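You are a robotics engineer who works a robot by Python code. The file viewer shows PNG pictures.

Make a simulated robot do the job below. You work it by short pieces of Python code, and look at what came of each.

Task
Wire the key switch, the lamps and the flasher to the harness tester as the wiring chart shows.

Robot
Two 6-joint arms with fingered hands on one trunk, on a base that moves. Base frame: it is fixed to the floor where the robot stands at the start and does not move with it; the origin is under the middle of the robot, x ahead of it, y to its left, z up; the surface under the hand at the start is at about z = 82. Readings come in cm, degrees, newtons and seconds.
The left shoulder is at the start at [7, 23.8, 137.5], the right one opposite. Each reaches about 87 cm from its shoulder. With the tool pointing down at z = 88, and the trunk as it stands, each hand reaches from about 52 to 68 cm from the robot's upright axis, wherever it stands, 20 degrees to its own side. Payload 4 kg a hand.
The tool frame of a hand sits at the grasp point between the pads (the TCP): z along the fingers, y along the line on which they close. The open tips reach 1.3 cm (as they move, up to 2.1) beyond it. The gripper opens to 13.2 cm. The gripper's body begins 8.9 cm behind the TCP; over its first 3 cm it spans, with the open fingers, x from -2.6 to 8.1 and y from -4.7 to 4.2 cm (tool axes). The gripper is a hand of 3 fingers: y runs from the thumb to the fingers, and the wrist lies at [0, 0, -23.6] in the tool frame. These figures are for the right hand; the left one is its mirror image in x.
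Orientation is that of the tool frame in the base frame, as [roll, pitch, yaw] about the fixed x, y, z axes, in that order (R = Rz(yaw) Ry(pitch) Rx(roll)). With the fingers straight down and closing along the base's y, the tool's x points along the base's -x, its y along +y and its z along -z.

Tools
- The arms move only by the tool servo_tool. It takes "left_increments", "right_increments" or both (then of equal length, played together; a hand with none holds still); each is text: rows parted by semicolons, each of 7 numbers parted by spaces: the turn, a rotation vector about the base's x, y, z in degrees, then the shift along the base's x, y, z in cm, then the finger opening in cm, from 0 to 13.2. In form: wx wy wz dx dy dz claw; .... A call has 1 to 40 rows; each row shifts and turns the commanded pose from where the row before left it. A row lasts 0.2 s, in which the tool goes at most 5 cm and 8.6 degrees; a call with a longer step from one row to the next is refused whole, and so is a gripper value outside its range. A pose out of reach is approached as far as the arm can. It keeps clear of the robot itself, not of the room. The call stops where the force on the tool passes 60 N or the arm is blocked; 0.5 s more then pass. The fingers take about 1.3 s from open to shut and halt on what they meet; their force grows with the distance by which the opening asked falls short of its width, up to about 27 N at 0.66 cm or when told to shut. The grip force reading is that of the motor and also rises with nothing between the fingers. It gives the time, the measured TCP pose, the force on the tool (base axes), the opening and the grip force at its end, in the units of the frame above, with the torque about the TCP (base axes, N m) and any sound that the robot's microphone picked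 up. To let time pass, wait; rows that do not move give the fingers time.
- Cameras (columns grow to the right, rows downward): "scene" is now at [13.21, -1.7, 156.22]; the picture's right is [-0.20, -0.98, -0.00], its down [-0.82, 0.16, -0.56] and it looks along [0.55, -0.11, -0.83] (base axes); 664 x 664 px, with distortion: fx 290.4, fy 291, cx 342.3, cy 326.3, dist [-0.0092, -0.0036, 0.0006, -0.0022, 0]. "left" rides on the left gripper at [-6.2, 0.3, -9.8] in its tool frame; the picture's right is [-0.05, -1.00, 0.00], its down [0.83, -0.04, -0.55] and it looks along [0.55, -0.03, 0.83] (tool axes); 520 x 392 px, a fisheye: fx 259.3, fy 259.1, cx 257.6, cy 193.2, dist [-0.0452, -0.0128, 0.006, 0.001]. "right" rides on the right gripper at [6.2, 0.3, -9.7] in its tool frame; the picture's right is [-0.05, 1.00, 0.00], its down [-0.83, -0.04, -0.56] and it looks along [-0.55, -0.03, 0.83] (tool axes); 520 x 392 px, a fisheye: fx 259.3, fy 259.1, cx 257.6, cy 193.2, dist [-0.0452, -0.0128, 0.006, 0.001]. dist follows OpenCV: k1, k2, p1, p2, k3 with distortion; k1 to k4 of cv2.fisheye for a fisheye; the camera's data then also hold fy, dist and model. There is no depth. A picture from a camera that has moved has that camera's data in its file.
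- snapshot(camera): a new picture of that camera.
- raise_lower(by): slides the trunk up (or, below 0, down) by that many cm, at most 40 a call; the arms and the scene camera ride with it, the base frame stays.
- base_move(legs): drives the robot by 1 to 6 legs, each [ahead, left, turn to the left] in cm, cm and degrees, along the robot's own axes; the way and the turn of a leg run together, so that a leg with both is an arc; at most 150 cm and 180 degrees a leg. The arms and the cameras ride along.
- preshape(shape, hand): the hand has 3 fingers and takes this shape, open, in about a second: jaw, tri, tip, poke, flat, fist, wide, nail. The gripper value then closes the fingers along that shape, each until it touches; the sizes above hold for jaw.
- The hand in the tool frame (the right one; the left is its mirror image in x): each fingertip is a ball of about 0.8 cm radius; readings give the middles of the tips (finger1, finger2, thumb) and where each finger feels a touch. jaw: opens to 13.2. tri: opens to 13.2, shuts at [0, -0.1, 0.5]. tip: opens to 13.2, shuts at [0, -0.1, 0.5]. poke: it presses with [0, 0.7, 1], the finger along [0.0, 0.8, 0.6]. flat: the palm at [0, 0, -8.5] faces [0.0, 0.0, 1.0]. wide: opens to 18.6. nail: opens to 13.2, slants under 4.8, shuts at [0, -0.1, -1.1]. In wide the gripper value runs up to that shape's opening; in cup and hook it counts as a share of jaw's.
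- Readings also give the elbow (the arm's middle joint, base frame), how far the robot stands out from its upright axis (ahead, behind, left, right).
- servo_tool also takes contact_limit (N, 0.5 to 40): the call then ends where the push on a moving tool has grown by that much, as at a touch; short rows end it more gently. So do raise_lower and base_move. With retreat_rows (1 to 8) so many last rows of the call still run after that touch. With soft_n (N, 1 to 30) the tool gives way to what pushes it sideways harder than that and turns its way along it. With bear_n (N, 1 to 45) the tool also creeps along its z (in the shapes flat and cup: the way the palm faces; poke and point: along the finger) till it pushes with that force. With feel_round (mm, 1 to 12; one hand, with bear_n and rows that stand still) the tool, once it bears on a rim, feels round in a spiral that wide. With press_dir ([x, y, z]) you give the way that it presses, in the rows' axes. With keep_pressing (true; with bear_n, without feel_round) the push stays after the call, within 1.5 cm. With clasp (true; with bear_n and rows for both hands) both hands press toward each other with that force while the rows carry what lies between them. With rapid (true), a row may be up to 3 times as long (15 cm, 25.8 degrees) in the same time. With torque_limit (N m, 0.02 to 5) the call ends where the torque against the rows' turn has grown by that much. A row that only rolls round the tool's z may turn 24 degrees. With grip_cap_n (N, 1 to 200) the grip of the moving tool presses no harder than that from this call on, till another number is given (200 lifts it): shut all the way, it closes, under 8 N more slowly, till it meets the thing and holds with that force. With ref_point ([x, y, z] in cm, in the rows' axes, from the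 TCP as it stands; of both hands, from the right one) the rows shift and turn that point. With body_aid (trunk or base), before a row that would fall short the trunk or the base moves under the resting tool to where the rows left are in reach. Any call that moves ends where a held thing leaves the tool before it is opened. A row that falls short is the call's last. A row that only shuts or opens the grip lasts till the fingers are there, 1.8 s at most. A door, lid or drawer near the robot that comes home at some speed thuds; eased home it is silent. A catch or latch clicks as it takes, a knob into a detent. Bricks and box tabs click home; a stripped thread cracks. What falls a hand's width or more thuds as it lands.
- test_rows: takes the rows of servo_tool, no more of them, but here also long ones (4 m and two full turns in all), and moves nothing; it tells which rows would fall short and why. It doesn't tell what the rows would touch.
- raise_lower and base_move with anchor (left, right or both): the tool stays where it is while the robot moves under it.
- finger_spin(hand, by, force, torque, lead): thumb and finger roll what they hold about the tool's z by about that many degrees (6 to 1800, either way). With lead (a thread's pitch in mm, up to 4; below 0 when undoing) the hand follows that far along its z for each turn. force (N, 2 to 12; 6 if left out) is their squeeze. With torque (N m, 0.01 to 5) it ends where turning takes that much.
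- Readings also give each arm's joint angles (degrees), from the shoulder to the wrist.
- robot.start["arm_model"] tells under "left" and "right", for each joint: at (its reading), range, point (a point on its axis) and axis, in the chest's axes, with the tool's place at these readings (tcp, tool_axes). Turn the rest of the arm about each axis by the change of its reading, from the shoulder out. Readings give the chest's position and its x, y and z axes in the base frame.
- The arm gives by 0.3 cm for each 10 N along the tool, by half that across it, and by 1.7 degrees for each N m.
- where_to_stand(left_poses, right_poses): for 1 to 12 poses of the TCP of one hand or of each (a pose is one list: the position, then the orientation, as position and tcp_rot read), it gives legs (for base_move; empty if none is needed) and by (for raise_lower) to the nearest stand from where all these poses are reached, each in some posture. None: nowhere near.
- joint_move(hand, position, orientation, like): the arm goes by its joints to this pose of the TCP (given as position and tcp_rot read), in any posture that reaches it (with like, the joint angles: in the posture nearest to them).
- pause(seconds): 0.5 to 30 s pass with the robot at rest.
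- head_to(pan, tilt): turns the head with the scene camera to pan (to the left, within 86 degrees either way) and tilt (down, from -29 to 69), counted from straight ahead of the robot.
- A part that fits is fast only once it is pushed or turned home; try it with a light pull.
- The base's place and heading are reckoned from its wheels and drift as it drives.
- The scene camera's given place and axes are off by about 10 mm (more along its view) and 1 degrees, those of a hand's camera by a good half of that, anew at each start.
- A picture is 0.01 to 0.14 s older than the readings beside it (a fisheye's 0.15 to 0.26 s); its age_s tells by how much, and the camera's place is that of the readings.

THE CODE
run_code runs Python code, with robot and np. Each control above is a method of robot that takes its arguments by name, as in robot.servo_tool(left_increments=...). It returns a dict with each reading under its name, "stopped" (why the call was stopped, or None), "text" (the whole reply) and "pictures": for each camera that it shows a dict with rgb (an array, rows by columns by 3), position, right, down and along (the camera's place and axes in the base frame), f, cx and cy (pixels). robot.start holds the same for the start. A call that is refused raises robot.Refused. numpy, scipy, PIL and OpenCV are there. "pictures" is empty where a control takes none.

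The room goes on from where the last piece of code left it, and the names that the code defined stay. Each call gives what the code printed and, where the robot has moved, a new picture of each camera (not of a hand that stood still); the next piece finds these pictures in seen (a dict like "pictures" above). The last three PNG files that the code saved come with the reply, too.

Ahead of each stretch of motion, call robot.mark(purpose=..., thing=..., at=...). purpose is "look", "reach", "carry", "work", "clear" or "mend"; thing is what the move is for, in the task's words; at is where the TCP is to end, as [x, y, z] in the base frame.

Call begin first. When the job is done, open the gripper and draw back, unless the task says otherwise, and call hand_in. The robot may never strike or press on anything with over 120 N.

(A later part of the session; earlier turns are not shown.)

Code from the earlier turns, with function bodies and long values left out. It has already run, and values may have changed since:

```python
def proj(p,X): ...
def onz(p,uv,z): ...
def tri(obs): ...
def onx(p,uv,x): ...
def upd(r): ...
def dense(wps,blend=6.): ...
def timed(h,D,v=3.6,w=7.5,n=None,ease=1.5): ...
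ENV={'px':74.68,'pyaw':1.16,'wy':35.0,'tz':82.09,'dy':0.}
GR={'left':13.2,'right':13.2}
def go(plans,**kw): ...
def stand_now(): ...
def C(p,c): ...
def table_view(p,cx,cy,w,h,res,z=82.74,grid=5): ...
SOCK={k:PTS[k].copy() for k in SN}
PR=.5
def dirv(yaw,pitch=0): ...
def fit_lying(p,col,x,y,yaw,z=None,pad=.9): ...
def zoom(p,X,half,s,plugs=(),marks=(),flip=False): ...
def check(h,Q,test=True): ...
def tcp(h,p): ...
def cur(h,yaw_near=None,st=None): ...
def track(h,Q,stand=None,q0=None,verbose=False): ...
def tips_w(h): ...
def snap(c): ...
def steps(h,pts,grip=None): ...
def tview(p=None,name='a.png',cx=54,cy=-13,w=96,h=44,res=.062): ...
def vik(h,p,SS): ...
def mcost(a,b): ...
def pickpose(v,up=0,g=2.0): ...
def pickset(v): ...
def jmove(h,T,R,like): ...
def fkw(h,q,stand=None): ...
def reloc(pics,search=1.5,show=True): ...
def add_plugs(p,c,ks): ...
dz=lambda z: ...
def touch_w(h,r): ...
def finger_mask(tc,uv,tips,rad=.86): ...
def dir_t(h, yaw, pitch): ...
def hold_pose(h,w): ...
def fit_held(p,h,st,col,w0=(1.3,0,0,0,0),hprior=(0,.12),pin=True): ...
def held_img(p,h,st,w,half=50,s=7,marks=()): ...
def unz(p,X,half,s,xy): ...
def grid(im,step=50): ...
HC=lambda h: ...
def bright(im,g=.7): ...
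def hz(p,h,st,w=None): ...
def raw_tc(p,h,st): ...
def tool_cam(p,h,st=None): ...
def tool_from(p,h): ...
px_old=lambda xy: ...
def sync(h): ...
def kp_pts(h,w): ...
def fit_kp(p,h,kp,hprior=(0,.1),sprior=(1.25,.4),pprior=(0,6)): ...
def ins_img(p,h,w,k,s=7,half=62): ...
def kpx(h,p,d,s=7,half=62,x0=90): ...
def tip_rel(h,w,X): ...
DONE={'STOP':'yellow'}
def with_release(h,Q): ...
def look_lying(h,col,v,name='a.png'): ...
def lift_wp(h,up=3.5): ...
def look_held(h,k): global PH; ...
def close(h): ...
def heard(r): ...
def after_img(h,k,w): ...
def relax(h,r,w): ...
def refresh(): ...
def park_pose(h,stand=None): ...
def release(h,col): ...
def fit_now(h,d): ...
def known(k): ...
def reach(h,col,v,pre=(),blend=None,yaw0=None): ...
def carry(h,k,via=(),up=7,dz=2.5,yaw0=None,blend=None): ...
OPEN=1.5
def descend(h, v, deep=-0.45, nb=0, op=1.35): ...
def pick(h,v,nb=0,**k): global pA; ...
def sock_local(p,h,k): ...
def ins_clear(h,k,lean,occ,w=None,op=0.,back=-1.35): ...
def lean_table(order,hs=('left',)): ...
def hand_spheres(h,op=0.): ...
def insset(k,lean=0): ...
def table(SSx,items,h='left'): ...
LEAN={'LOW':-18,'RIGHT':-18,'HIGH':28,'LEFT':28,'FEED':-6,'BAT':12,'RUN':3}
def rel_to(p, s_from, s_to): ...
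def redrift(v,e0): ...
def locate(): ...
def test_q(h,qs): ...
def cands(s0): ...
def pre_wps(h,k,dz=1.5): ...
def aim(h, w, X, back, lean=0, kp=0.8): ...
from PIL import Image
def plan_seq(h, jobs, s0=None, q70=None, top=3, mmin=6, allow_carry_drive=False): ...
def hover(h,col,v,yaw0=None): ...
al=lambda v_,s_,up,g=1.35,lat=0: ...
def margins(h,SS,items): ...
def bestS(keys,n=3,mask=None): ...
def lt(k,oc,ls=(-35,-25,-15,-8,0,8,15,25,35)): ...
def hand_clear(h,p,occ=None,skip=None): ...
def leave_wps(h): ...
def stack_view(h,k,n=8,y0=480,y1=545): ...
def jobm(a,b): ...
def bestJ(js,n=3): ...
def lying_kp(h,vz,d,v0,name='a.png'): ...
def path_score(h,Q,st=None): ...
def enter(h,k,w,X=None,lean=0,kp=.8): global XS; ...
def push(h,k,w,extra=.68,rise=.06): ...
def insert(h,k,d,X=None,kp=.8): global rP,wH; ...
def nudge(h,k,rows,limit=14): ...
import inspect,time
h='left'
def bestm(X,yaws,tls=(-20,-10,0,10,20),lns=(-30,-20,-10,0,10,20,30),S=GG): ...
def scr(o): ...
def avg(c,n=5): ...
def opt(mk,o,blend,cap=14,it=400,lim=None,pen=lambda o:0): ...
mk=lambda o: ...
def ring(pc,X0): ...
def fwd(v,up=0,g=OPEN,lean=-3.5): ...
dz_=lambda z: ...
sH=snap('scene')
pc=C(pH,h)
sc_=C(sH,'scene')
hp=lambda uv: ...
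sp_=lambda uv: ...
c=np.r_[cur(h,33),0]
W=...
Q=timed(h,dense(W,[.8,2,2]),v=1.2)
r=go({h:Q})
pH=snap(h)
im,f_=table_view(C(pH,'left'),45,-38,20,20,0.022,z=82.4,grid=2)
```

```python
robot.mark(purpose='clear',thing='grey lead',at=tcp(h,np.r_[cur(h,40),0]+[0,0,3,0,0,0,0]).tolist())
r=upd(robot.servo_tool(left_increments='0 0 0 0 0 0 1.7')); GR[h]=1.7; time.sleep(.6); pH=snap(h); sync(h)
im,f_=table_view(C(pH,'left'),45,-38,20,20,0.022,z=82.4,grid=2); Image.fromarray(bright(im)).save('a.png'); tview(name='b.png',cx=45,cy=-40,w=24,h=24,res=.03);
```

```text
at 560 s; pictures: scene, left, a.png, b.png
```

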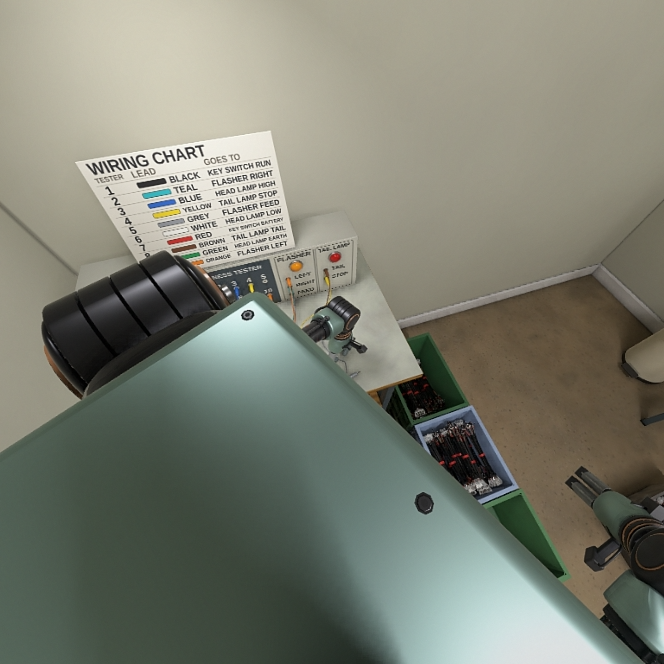

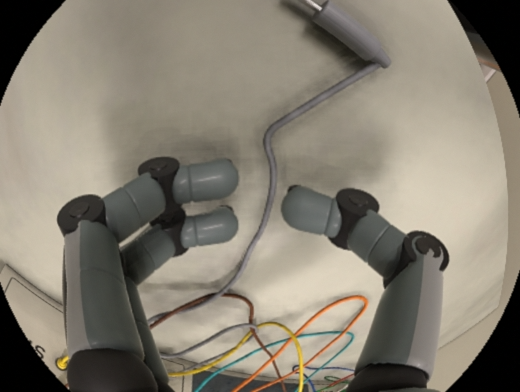

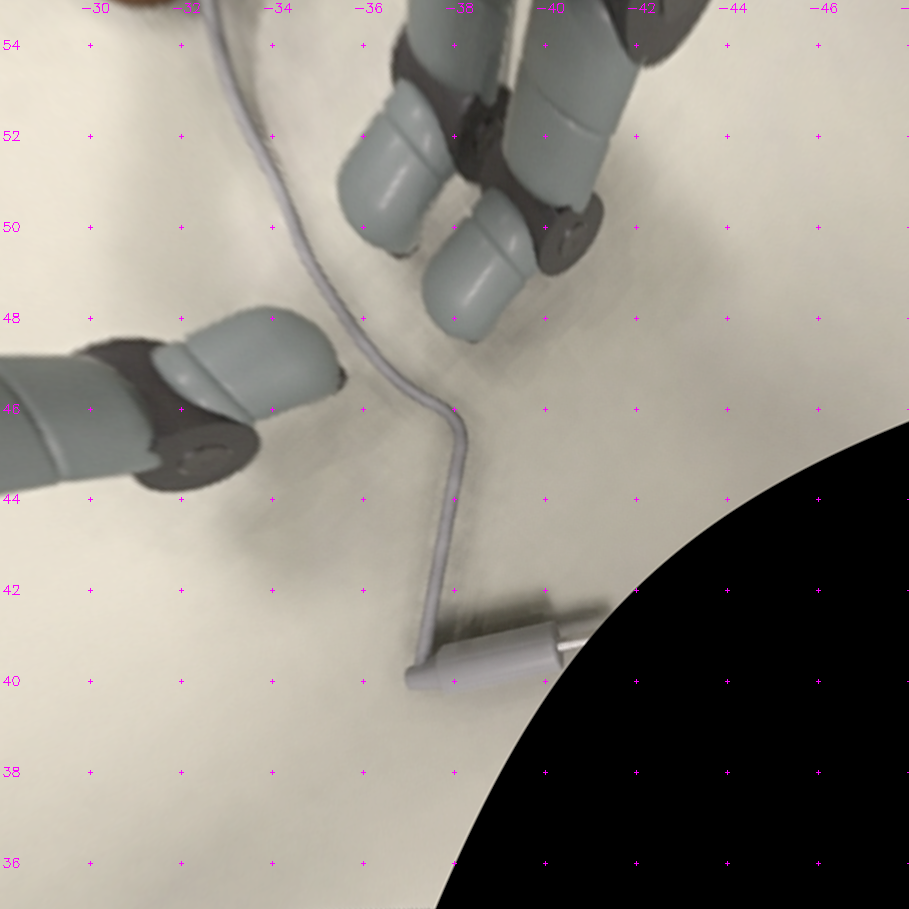

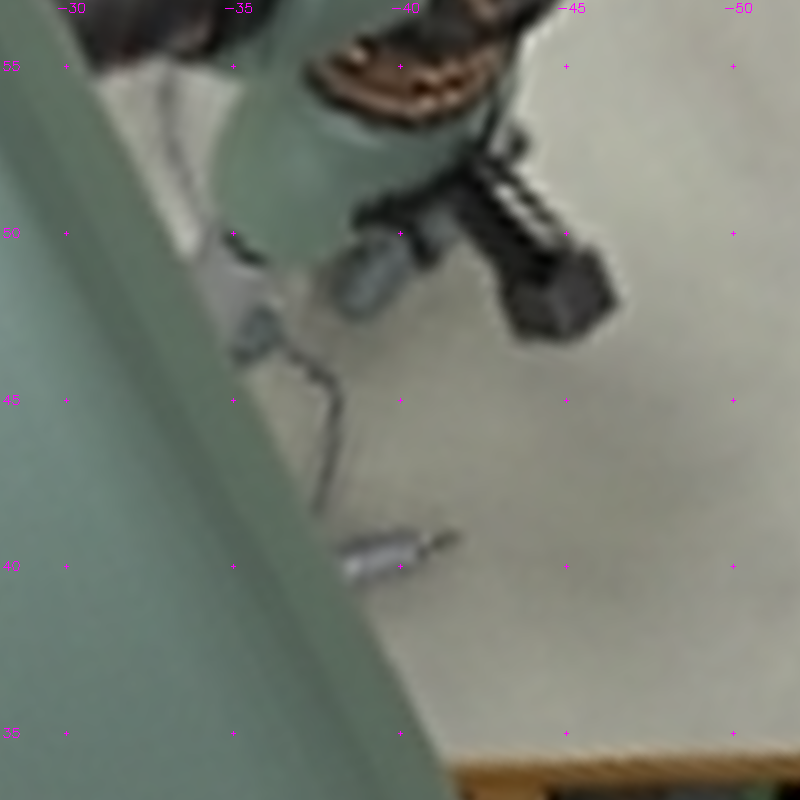

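```python
vG=np.array([40.5,-39.1,-78.]); S2=np.array(stand_now())
print([np.round(vik(h,p,S2[None])[0][0]) for vv in (vG,np.array([42.3,-46.3,-100]),np.array([43.5,-46,-100]),np.array([42.3,-46.3,-112])) for p in pickset(vv)])
c=np.r_[cur(h,40),1.7]; g=fwd(vG,2.6,lean=3)
Q=timed(h,dense([c,c+[0,0,2.6,-8,0,0,0],g+[0,0,1,10,0,0,0],g],[1.5,2]),v=3); assert check(h,Q)
robot.mark(purpose='reach',thing='grey lead',at=tcp(h,fwd(vG)).tolist())
go({h:Q}); v=look_lying(h,'grey',vG)
```

```text
[np.float64(35.0), np.float64(38.0), np.float64(32.0), np.float64(34.0), np.float64(34.0), np.float64(35.0), np.float64(27.0), np.float64(32.0)]
left {'margin': 19.6, 'clear': (4.4, 'fin/table'), 'jump': 7, 'q': [-9, 9, 0, 90, 6, -78, -105], 'n': 18}
t 563.7 stopped None stand [ -2.85 -19.99 -62.92 147.82]
  left [ 40.33 -39.41  85.19 -77.83   1.4    3.  ] F [-0.2, -0.7, 0.0] T [-0.01, -0.01, 0.01] gap 1.59 gf 0.1 q [-9.0, 8.2, 0.0, 90.5, 5.6, -79.3, -104.6]
plug [ 40.45 -39.35 -79.97] q 0.84 moved [-0.05 -0.25 -1.97]
at 564 s; pictures: scene, left, a.png
```

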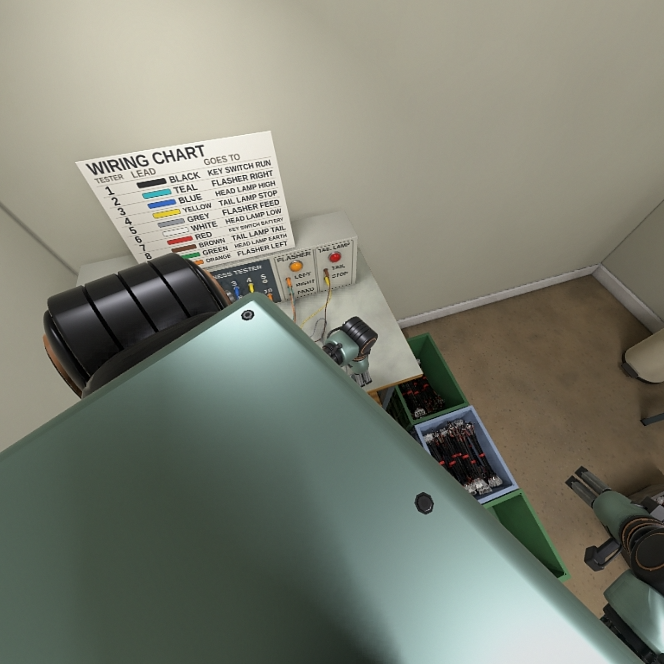

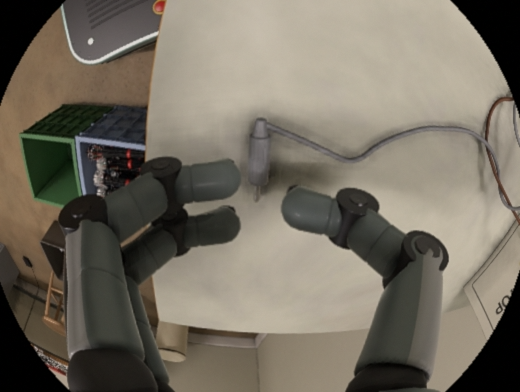

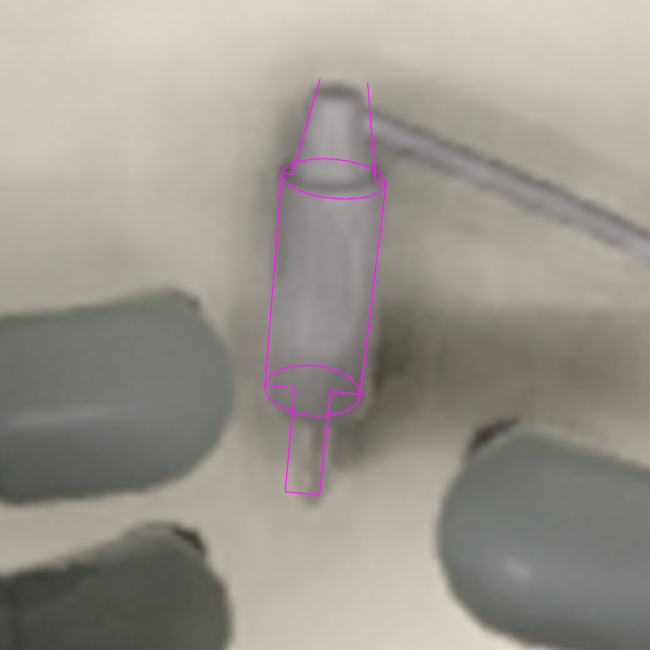

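```python
v=np.array([40.47,-39.4,-78.]); G_=fwd(v,0,1.35,lean=3); G_[:3]-=.1*dirv(v[2]+90); dz_=lambda z:G_+[0,0,z,0,0,0,0]
Q=steps(h,[dz_(z) for z in (1.9,1.2,.5,0,-.2,-.33,-.33)]); r=go({h:Q}); sync(h); print(cur(h,-78)-G_[:6],tips_w(h)[:,2],touch_w(h,r))
z=tips_w(h)[:,2]-ENV['tz']
if z.max()<1.25 and r[h+'_force'][2]<12:
    r=upd(robot.servo_tool(left_increments='0 0 0 0 0 0 0;0 0 0 0 0 0 0',grip_cap_n=7)); GR[h]=0; sync(h); print(r[h+'_fingertips'],r[h+'_force'],touch_w(h,r))
pA=snap(h); Image.fromarray(bright(pA['rgb'][90:290,150:420])).resize((1080,800),Image.BICUBIC).save('a.png')
im,f_=table_view(C(pA,'left'),48,-38,24,22,0.025,z=82.3,grid=2); Image.fromarray(bright(im)).save('b.png')
```

```text
t 565.9 stopped None stand [ -2.89 -19.98 -62.92 147.83]
  left [ 40.27 -39.34  82.08 -77.89   2.2    2.9 ] F [0.5, -0.6, 2.2] T [0.02, 0.05, 0.0] gap 1.35 gf 0.0 q [-8.5, 7.8, 0.0, 84.4, 5.7, -73.0, -105.2]
[-0.05 -0.1  -0.26  0.21  0.24 -0.15] [82.75 82.85 83.03] [[38.66, -38.52, 81.82], None, None]
[[-1.29, 1.02, -1.15], [1.23, 1.11, -1.1], [0.03, -1.11, -1.31]] [-0.6, -0.5, 3.8] [[39.04, -38.08, 82.29], [39.94, -40.31, 82.69], [40.8, -38.99, 82.65]]
at 567 s; pictures: scene, left, a.png, b.png
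```

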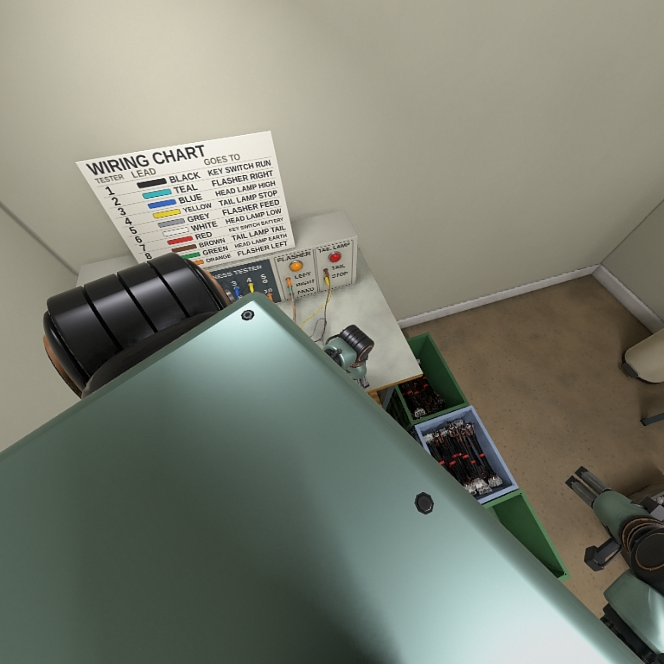

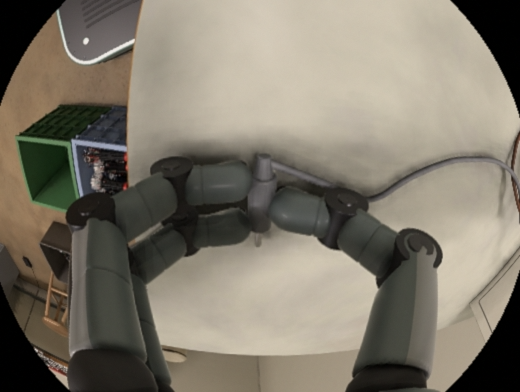

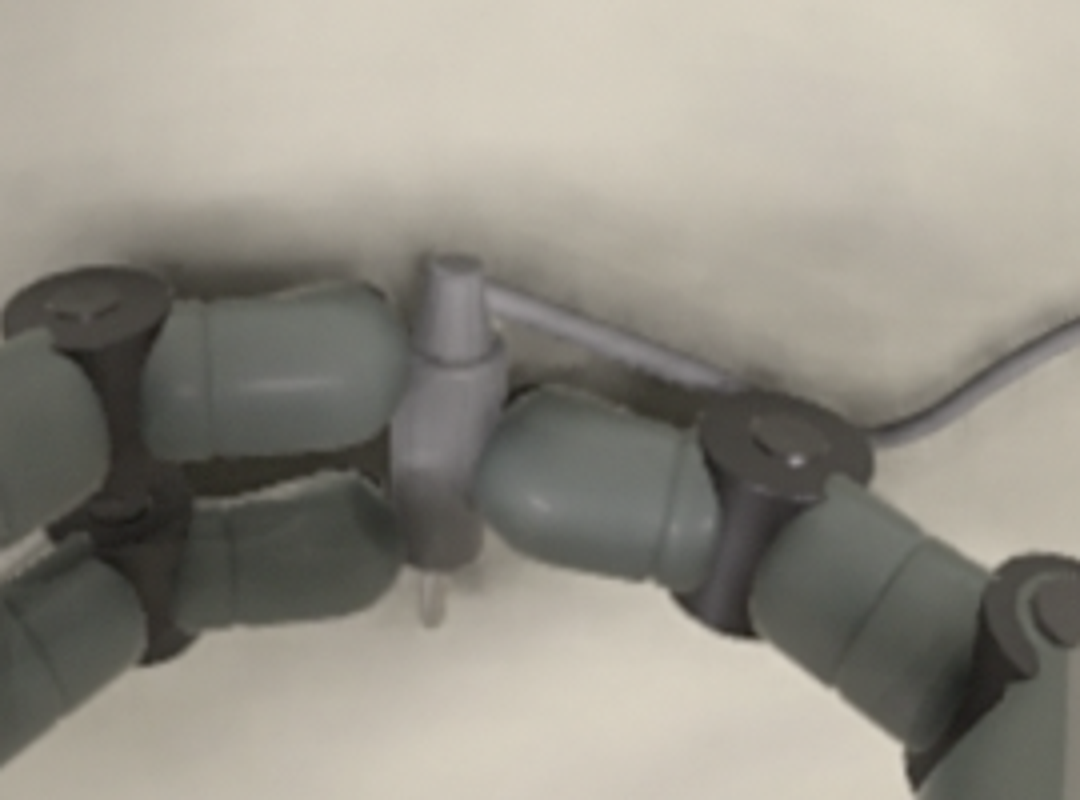

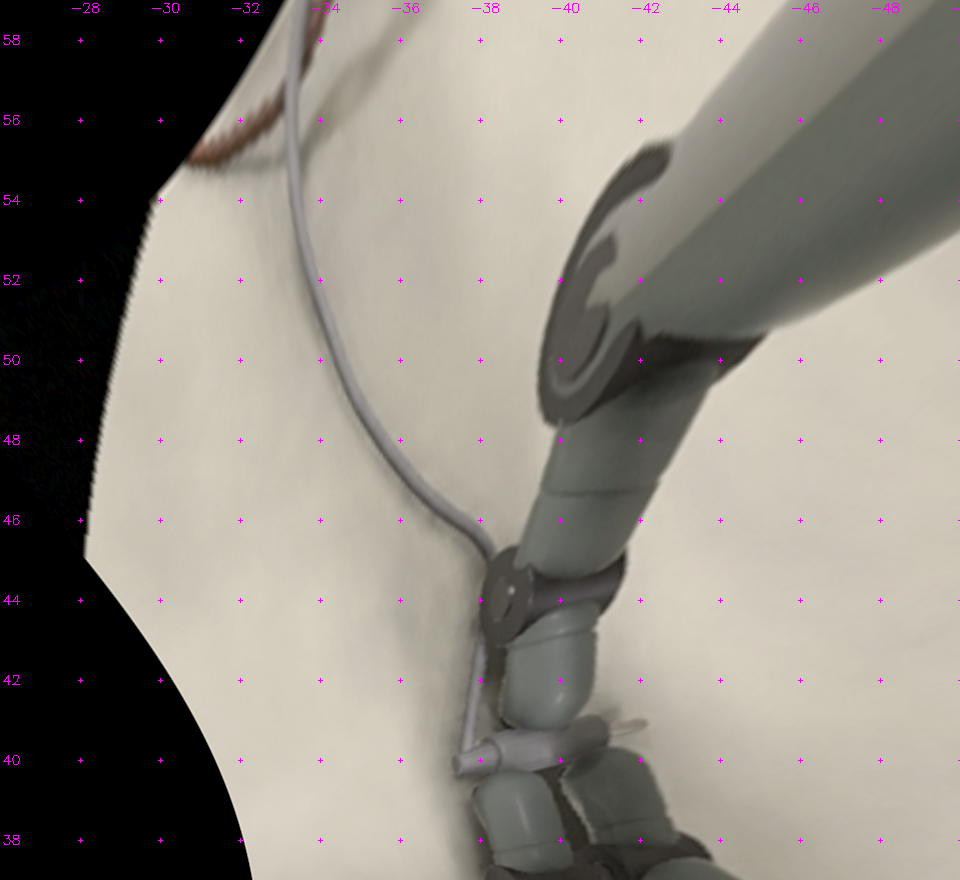

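```python
c=np.r_[cur(h,-78),0]; zc=ENV['tz']+PR-.15
E=np.r_[42.3,-47,zc,-113,2,0,0]
W=[c,c+[0,-.6,1.0,-3,0,-1,0],E+[0,.4,.9,2,0,0,0],E]
Q=timed(h,dense(W,[.6,.6]),v=1.3); Q=np.vstack([Q,Q[-1]]); assert check(h,Q)
robot.mark(purpose='carry',thing='grey lead',at=tcp(h,E).tolist())
r=go({h:Q}); sync(h); print(tips_w(h)[:,2],r[h+'_fingertips'],touch_w(h,r))
pA=snap(h); Image.fromarray(bright(pA['rgb'][0:290,130:470])).resize((1020,870),Image.BICUBIC).save('a.png')
```

```text
left {'margin': 16.9, 'clear': (3.0, 'fin/table'), 'jump': 5, 'q': [8, 6, 0, 66, 8, -73, -143], 'n': 10}
t 569.3 stopped None stand [ -2.8  -19.9  -62.92 147.78]
  left [  42.27  -46.72   82.39 -113.2     2.      0.  ] F [0.5, -0.4, -0.7] T [0.01, 0.02, -0.02] gap 0.67 gf 6.7 q [6.4, 6.2, 0.0, 68.8, 8.0, -74.1, -143.0]
[82.87 83.03 83.19] [[-1.28, 1.14, -1.03], [1.23, 1.11, -1.1], [0.03, -1.11, -1.31]] [[42.24, -45.37, 82.75], [41.35, -47.54, 82.96], [42.74, -46.88, 82.89]]
at 569 s; pictures: scene, left, a.png
```

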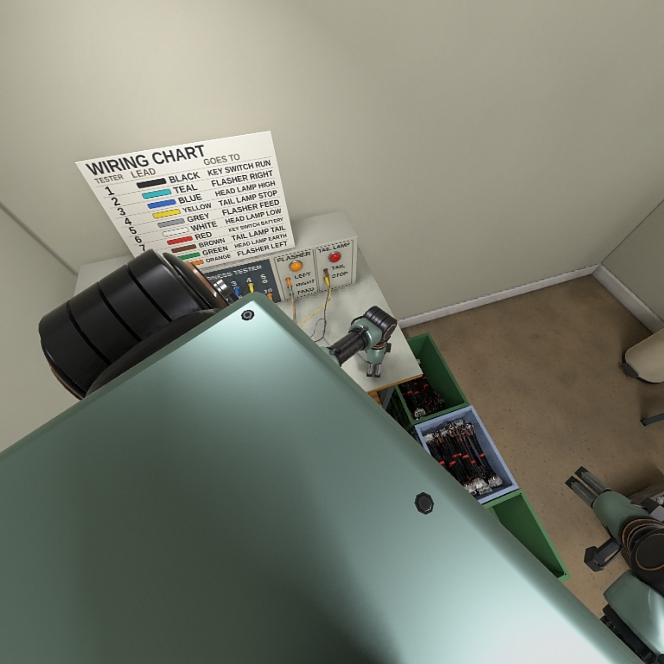

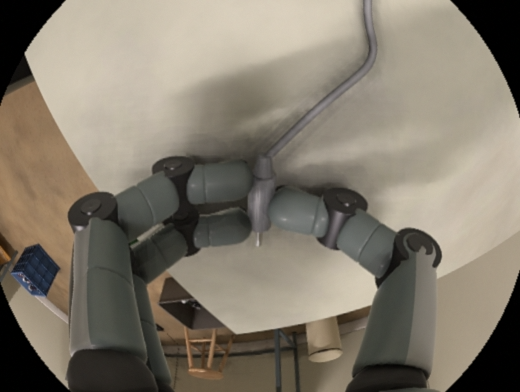

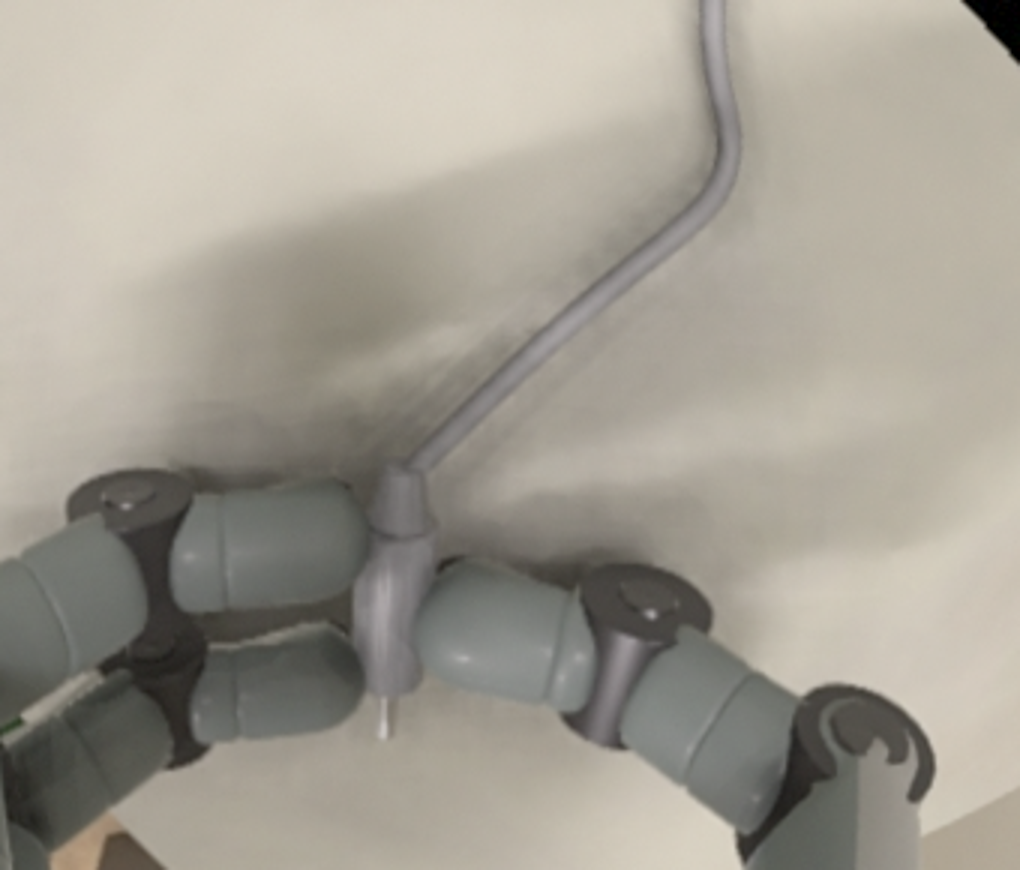

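```python
c=np.r_[cur(h,-113),0]; go({h:steps(h,[c-[0,0,.2,0,0,0,0]])})
robot.mark(purpose='reach',thing='grey lead',at=tcp(h,pickpose(np.r_[c[:2],-113])).tolist())
r=upd(robot.servo_tool(left_increments='0 0 0 0 0 0 %.2f'%OPEN)); GR[h]=OPEN; time.sleep(.3); p_=sync(h)
vv,qq=fit_lying(C(p_,h),'grey',c[0],c[1],-113); print(vv,qq)
if qq<.7 or np.hypot(*(vv[:2]-c[:2]))>.9 or abs(vv[2]+113)>15: print('look first'); v=look_lying(h,'grey',vv)
else:
    c=np.r_[cur(h,-113),OPEN]; g=pickpose(vv,1.6,OPEN)
    Q=timed(h,dense([c,g]),v=1.2); assert check(h,Q); go({h:Q}); v=look_lying(h,'grey',vv)
```

```text
t 569.8 stopped None stand [ -2.8  -19.9  -62.92 147.78]
  left [  42.16  -46.78   82.25 -113.1     2.1     0.  ] F [-0.1, 0.3, 0.9] T [0.01, 0.0, 0.02] gap 0.68 gf 6.7 q [6.4, 6.2, 0.0, 68.4, 8.0, -73.7, -143.0]
[  42.05  -46.92 -114.98] 0.7186998571893429
left {'margin': 17.2, 'clear': (3.2, 'fin/table'), 'jump': 4, 'q': [2, 10, 0, 76, 19, -73, -147], 'n': 4}
t 572.0 stopped None stand [ -2.79 -19.89 -62.93 147.78]
  left [  42.37  -45.8    84.13 -115.05    9.3    -0.3 ] F [-0.4, -0.2, -0.1] T [-0.03, 0.0, -0.01] gap 1.46 gf 0.0 q [1.2, 11.0, 0.0, 76.6, 19.3, -72.9, -146.6]
plug [  42.03  -47.02 -115.87] q 0.73 moved [-0.02 -0.1  -0.89]
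at 572 s; pictures: scene, left, a.png
```

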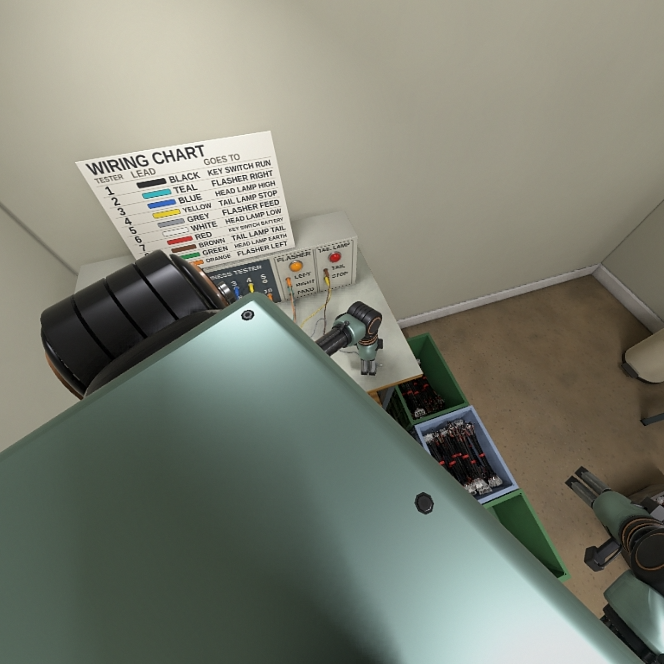

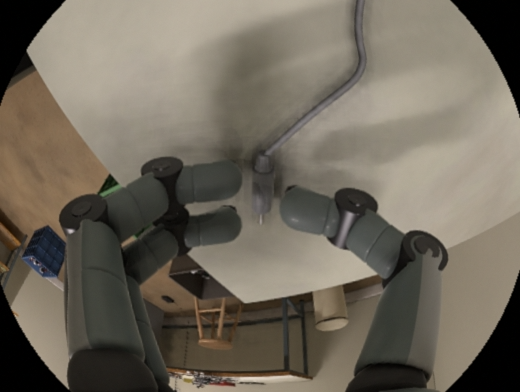

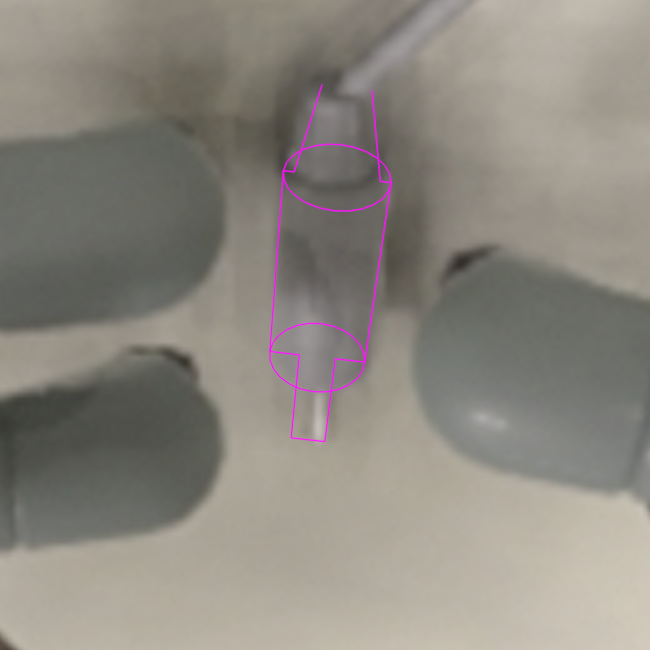

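```python
v2=lying_kp(h,v,dict(tip=(316,444),front=(320,389),neck=(333,189)),v,name='b.png')
p=avg(h,8); pc=C(p,h); im=zoom(pc,np.r_[v[:2],ENV['tz']+PR+.8],65,5).astype(np.float32)[40:500,200:460]; m=im.mean(); Image.fromarray(np.clip(128+(im-m)*3.5,0,255).astype(np.uint8)).resize((520,920),Image.BICUBIC).save('a.png')
```

```text
plug [  42.04  -46.99 -113.84] res [-0.08 -0.15  0.09  0.6  -0.02 -0.36]
at 572 s; pictures: b.png, a.png
```

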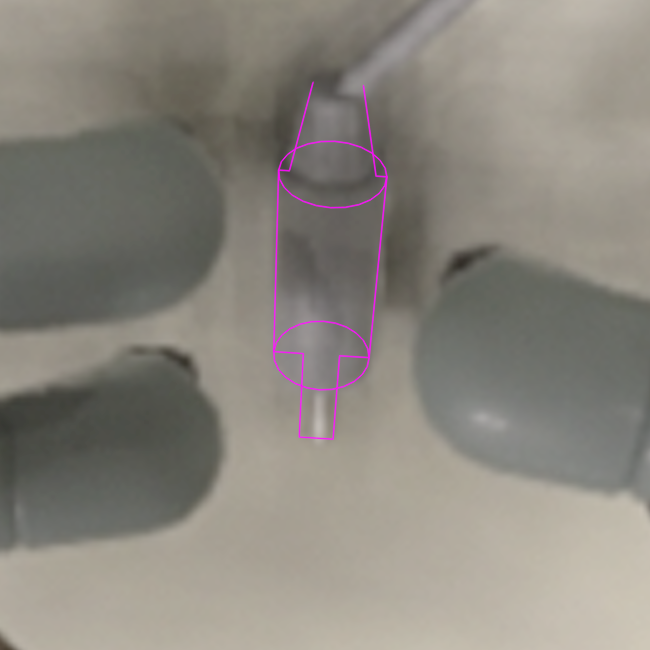

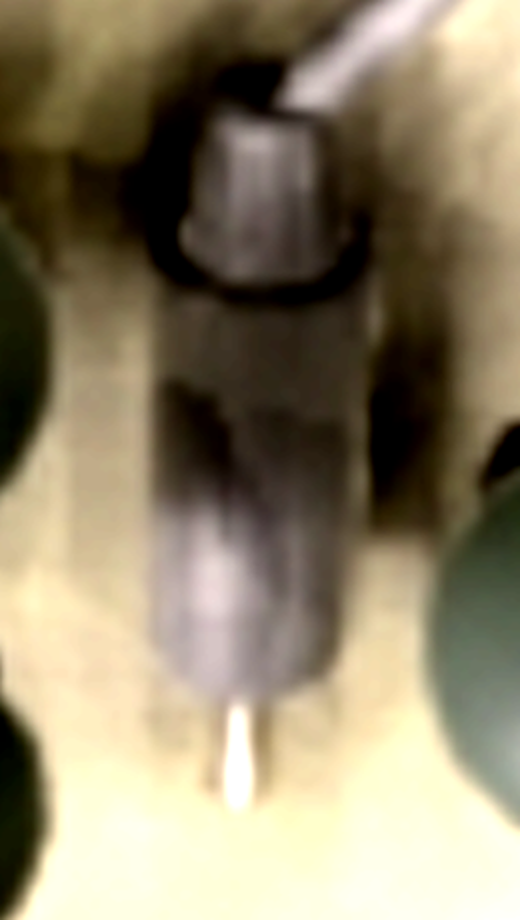

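```python
pick(h,v2)
Image.fromarray(bright(pA['rgb'][110:280,170:380])).resize((1050,850),Image.BICUBIC).save('a.png')
k='5'; LEAN[k]=14
s=np.r_[cur(h,-113),0]; print(s,pre_wps(h,k,2.5))
via=[np.array([52,-33,96,-58,6,4,0.])]
Q=timed(h,dense([s,s+[0,0,4.5,0,0,0,0]]+via+pre_wps(h,k,2.5),[2.5,8,4]),v=3.2); print(track(h,Q),path_score(h,Q)); print([hand_clear(h,p) for p in Q[-5:]])
```

```text
t 573.5 stopped None stand [ -3.08 -19.97 -62.92 147.77]
  left [  42.52  -45.93   82.22 -113.87    9.8     0.2 ] F [-1.8, 1.8, 6.5] T [0.16, 0.02, 0.0] gap 1.46 gf 0.0 q [2.3, 10.4, 0.0, 71.8, 19.1, -68.8, -147.0]
  off [ 0.05 -0.11 -0.17  0.03  0.16  0.22] tips z [82.83 83.18 83.  ] touch [[41.89, -43.97, 81.97], None, None]
  closed [[-1.22, 1.03, -1.29], [1.23, 0.98, -1.24], [0.02, -1.14, -1.28]] F [-1.1, 1.2, 5.5] gf 8.2 [[42.0, -44.15, 82.04], [41.59, -46.63, 82.54], [42.74, -46.25, 82.54]]
[  42.48  -46.15   82.33 -113.87    9.7     0.24    0.  ] [array([ 63.98, -19.77,  97.31,  -2.96,   8.1 ,  10.47,   0.  ]), array([ 68.98, -19.67,  94.81,  -2.96,   8.1 ,  13.97,   0.  ])]
{'margin': 21.4, 'clear': (3.9, 'fin/table'), 'jump': 10, 'q': [-8, 53, 0, 73, 40, -77, -41], 'n': 20} 26.056018131976913
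[(9.55, 'LEFT'), (8.23, '4'), (5.71, '4'), (2.94, '4'), (2.1, '4')]
at 575 s; pictures: scene, left, a.png
```

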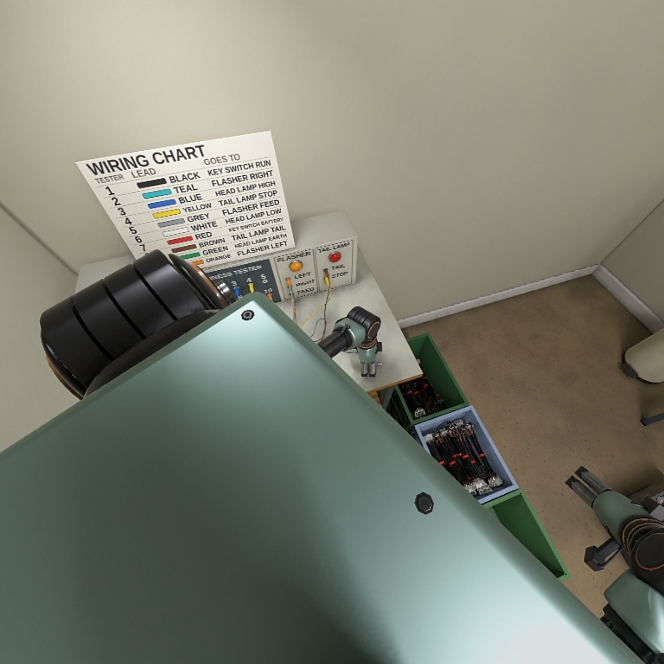

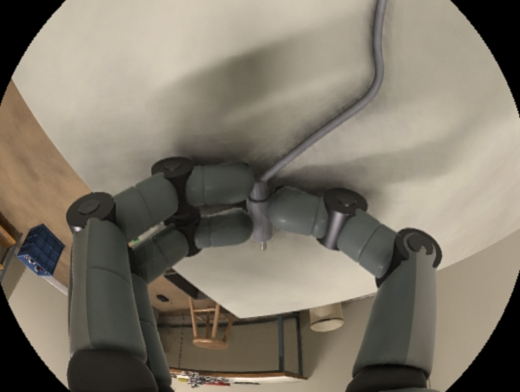

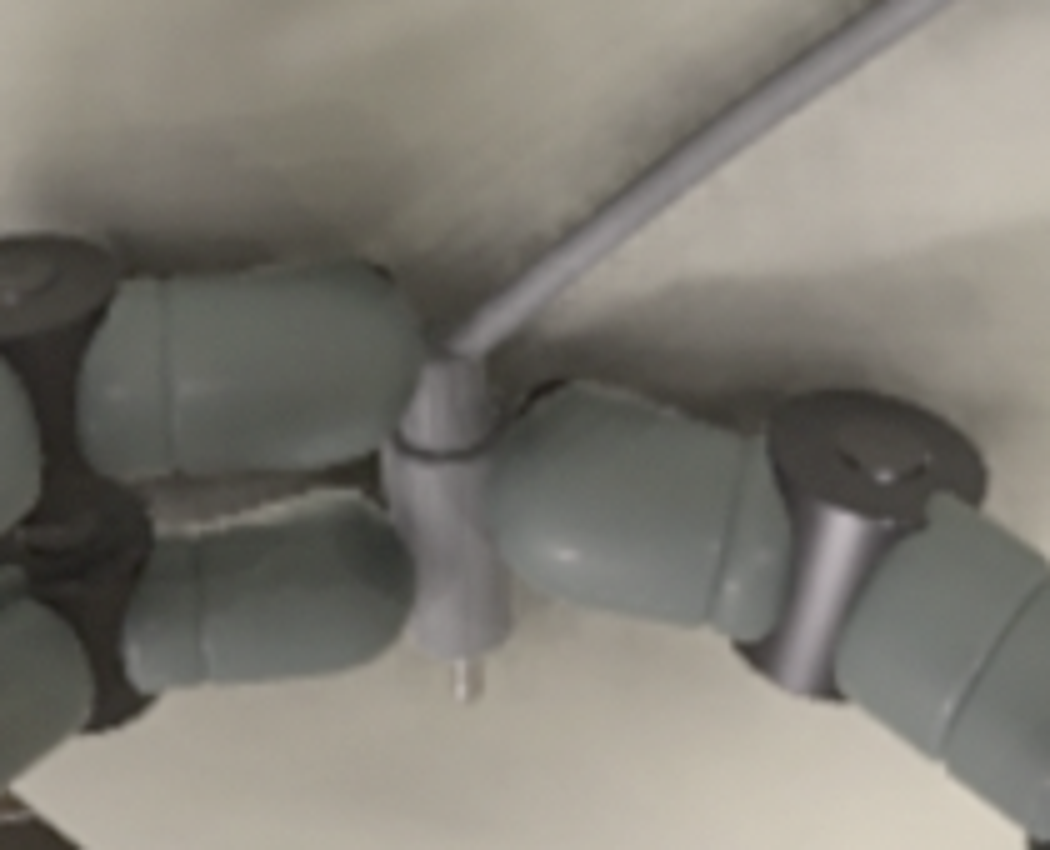

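```python
carry(h,k,via=via,up=4.5,dz=2.5,yaw0=-113,blend=[2.5,8,4]); stack_view(h,k); PH=sync(h)
```

```text
left {'margin': 21.4, 'clear': (3.9, 'fin/table'), 'jump': 10, 'q': [-8, 53, 0, 73, 40, -77, -41], 'n': 20}
t 579.8 stopped None stand [ -2.71 -19.97 -62.93 147.79]
  left [ 68.93 -19.33  94.51  -3.05   8.04  13.97] F [-0.5, -0.1, 0.5] T [-0.03, -0.02, 0.02] gap 0.25 gf 11.4 q [-9.1, 53.3, 0.0, 73.8, 40.7, -76.5, -40.2]
[[-1.19, 0.89, -1.16], [1.22, 1.08, -1.01], [-0.01, -1.09, -1.23]] [[-1.05, 0.34, -0.64], [1.02, 0.38, -0.6], [0.21, -0.49, -0.61]] []
at 580 s; pictures: scene, left, a.png
```

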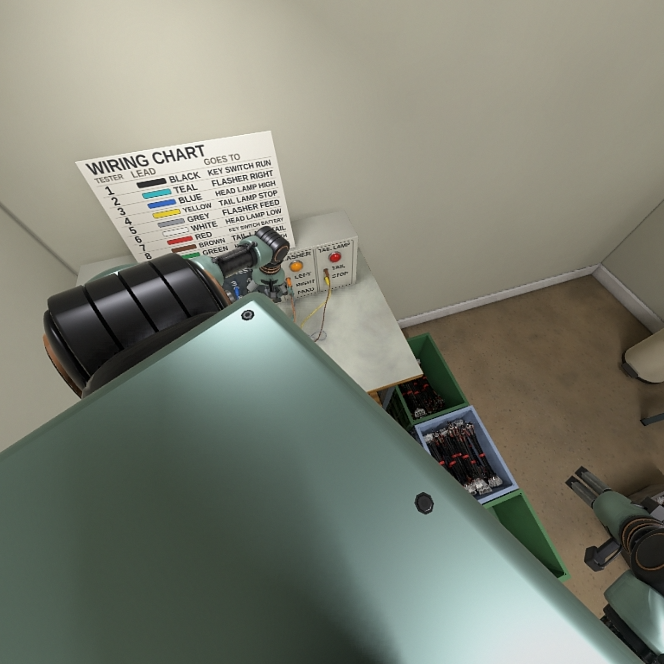

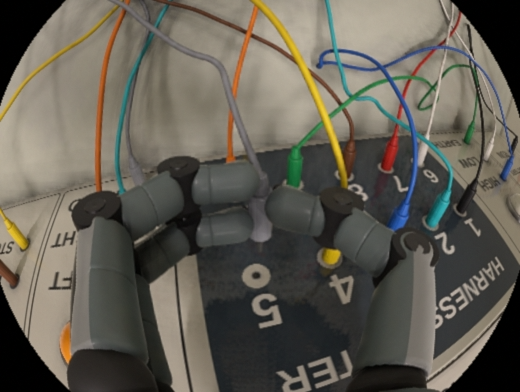

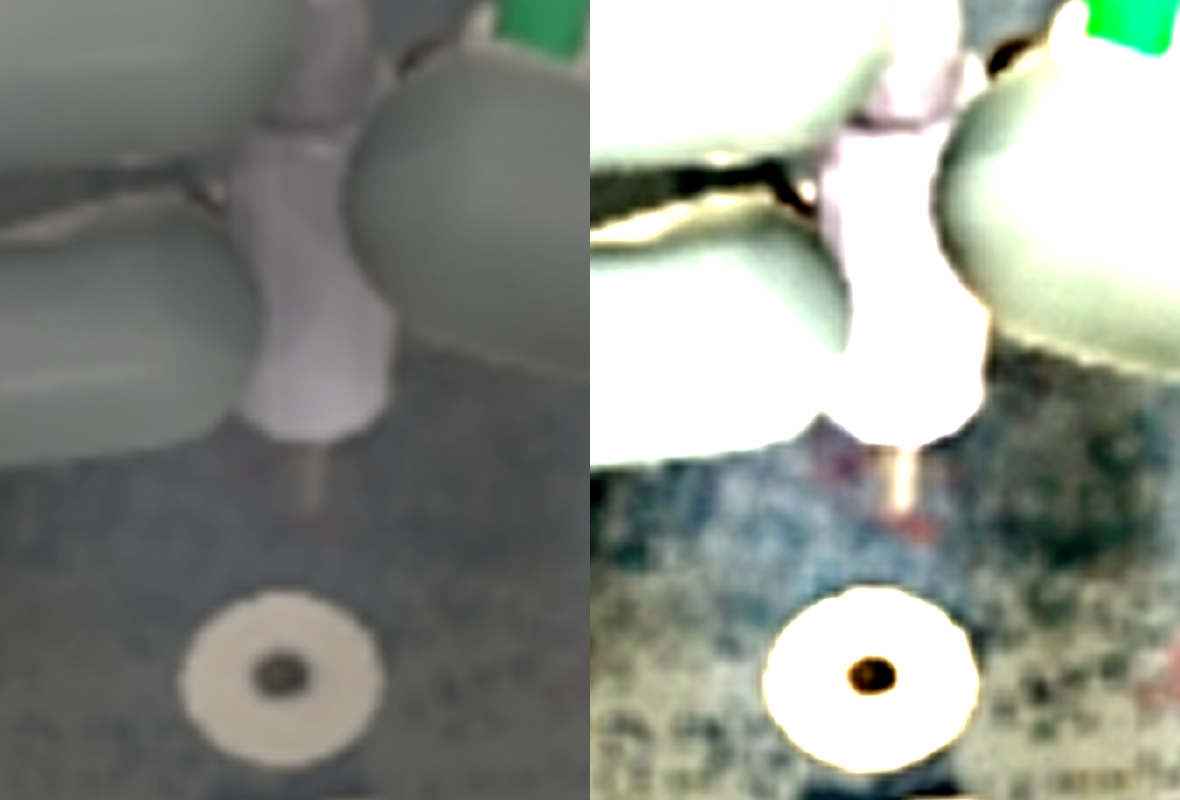

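```python
d=dict(tip=(311,519),front=(313,444),neck=(311,129)); w=fit_now(h,d); X=sock_local(PH,h,k); print(X,SOCK[k],tip_rel(h,w,X))
print(ins_clear(h,k,LEAN[k],list(DONE),w=w,op=0),ins_clear(h,k,LEAN[k],list(DONE),w=w,op=.7),ring(C(PH,h),X))
Image.fromarray(np.hstack([ins_img(PH,h,None,k)[:800,140:730],ins_img(PH,h,w,k)[:800,140:730]])).save('a.png')
```

```text
hold [ 0.83 -0.05  0.14  3.3   4.52] res [ 0.21 -0.23 -0.3   0.27  0.23 -0.04 -0.06 -0.7   0.75  0.33]
panel shift [ 0.16 -0.13  0.21] ['5'] rms 0.6
[ 74.63 -19.83  95.09] [ 74.47 -19.7   94.88] [-1.94  0.33 -0.26]
((1.0732740959118336, '4'), 0.16676449457108677) ((0.7867982293773766, '4'), 0.2023091150240237) (array([ 74.63, -19.83,  95.1 ]), np.float64(0.7939779844974124), np.float64(0.010329806751044602))
at 580 s; pictures: a.png
```

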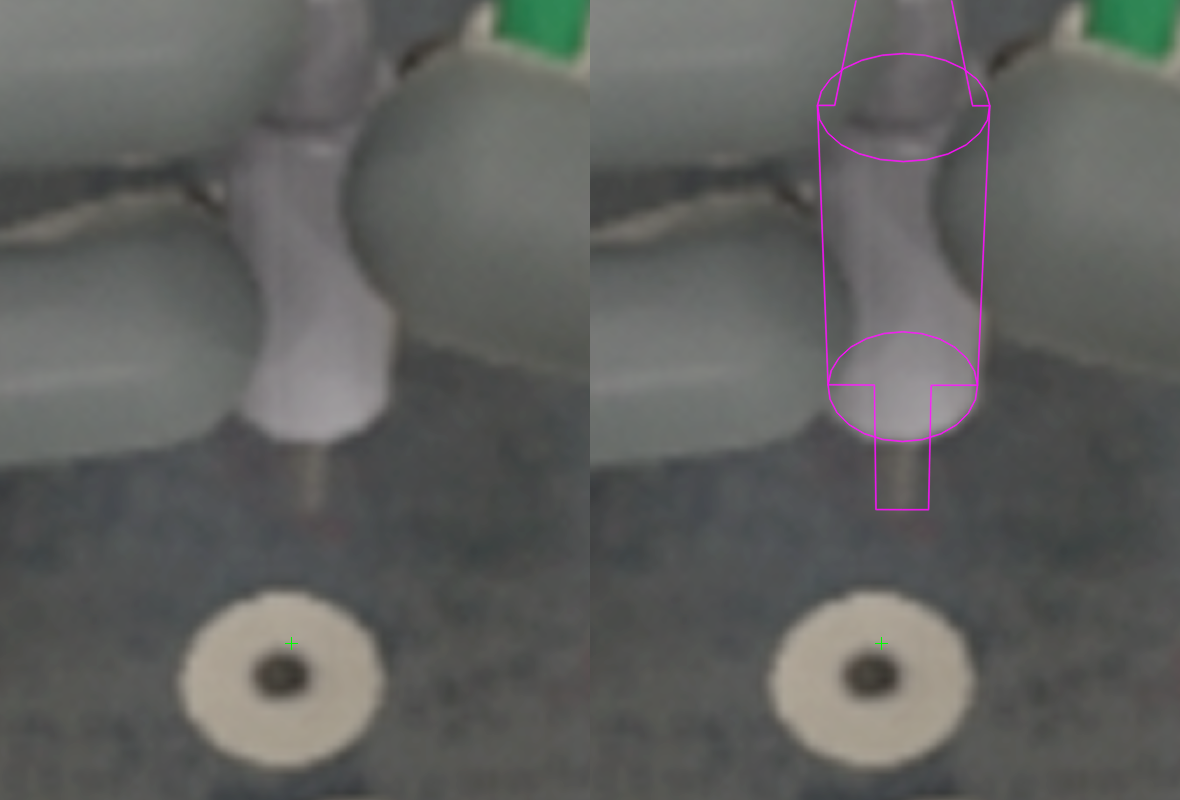

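```python
pc=C(PH,h); X=onx(pc,proj(pc,X),74.82); print(X); ok=insert(h,k,d,X=X,kp=.5)
```

```text
[ 74.82 -19.81  94.98]
hold [ 0.83 -0.05  0.14  3.3   4.52] res [ 0.21 -0.23 -0.3   0.27  0.23 -0.04 -0.06 -0.7   0.75  0.33]
tip rel [-2.13  0.31 -0.16]
t 581.6 stopped None stand [ -2.83 -20.   -62.92 147.84]
  left [ 71.49 -19.58  94.74  -2.49   6.28  13.82] F [-2.3, 1.4, -0.5] T [-0.01, 0.01, 0.01] gap 0.25 gf 13.1 q [-0.9, 51.5, 0.0, 64.6, 39.6, -78.0, -47.1]
entered [0.46 0.15 0.08] []
t 583.1 stopped None stand [ -3.22 -19.92 -62.92 147.68]
  left [ 72.57 -19.6   94.74  -2.46   5.98  13.93] F [-17.6, 1.3, -0.7] T [0.0, -0.06, 0.0] gap 0.07 gf 25.2 q [3.3, 50.4, 0.0, 59.2, 38.2, -77.8, -50.8]
pushed [1.45 0.04 0.08] ['heard: snap'] [[-1.18, 0.84, -1.05], [1.22, 1.08, -1.01], [0.03, -1.1, -1.07]]
t 584.7 stopped None stand [ -2.64 -19.91 -62.93 147.82]
  left [ 72.46 -19.65  94.81  -2.5    6.28  13.72] F [0.9, -0.7, -1.1] T [0.05, 0.03, 0.06] gap 0.07 gf 17.0 q [1.0, 51.3, 0.0, 62.2, 39.2, -77.8, -48.9]
relaxed [1.24 0.09 0.04] []
SEATED
at 585 s; pictures: scene, left, a.png
```

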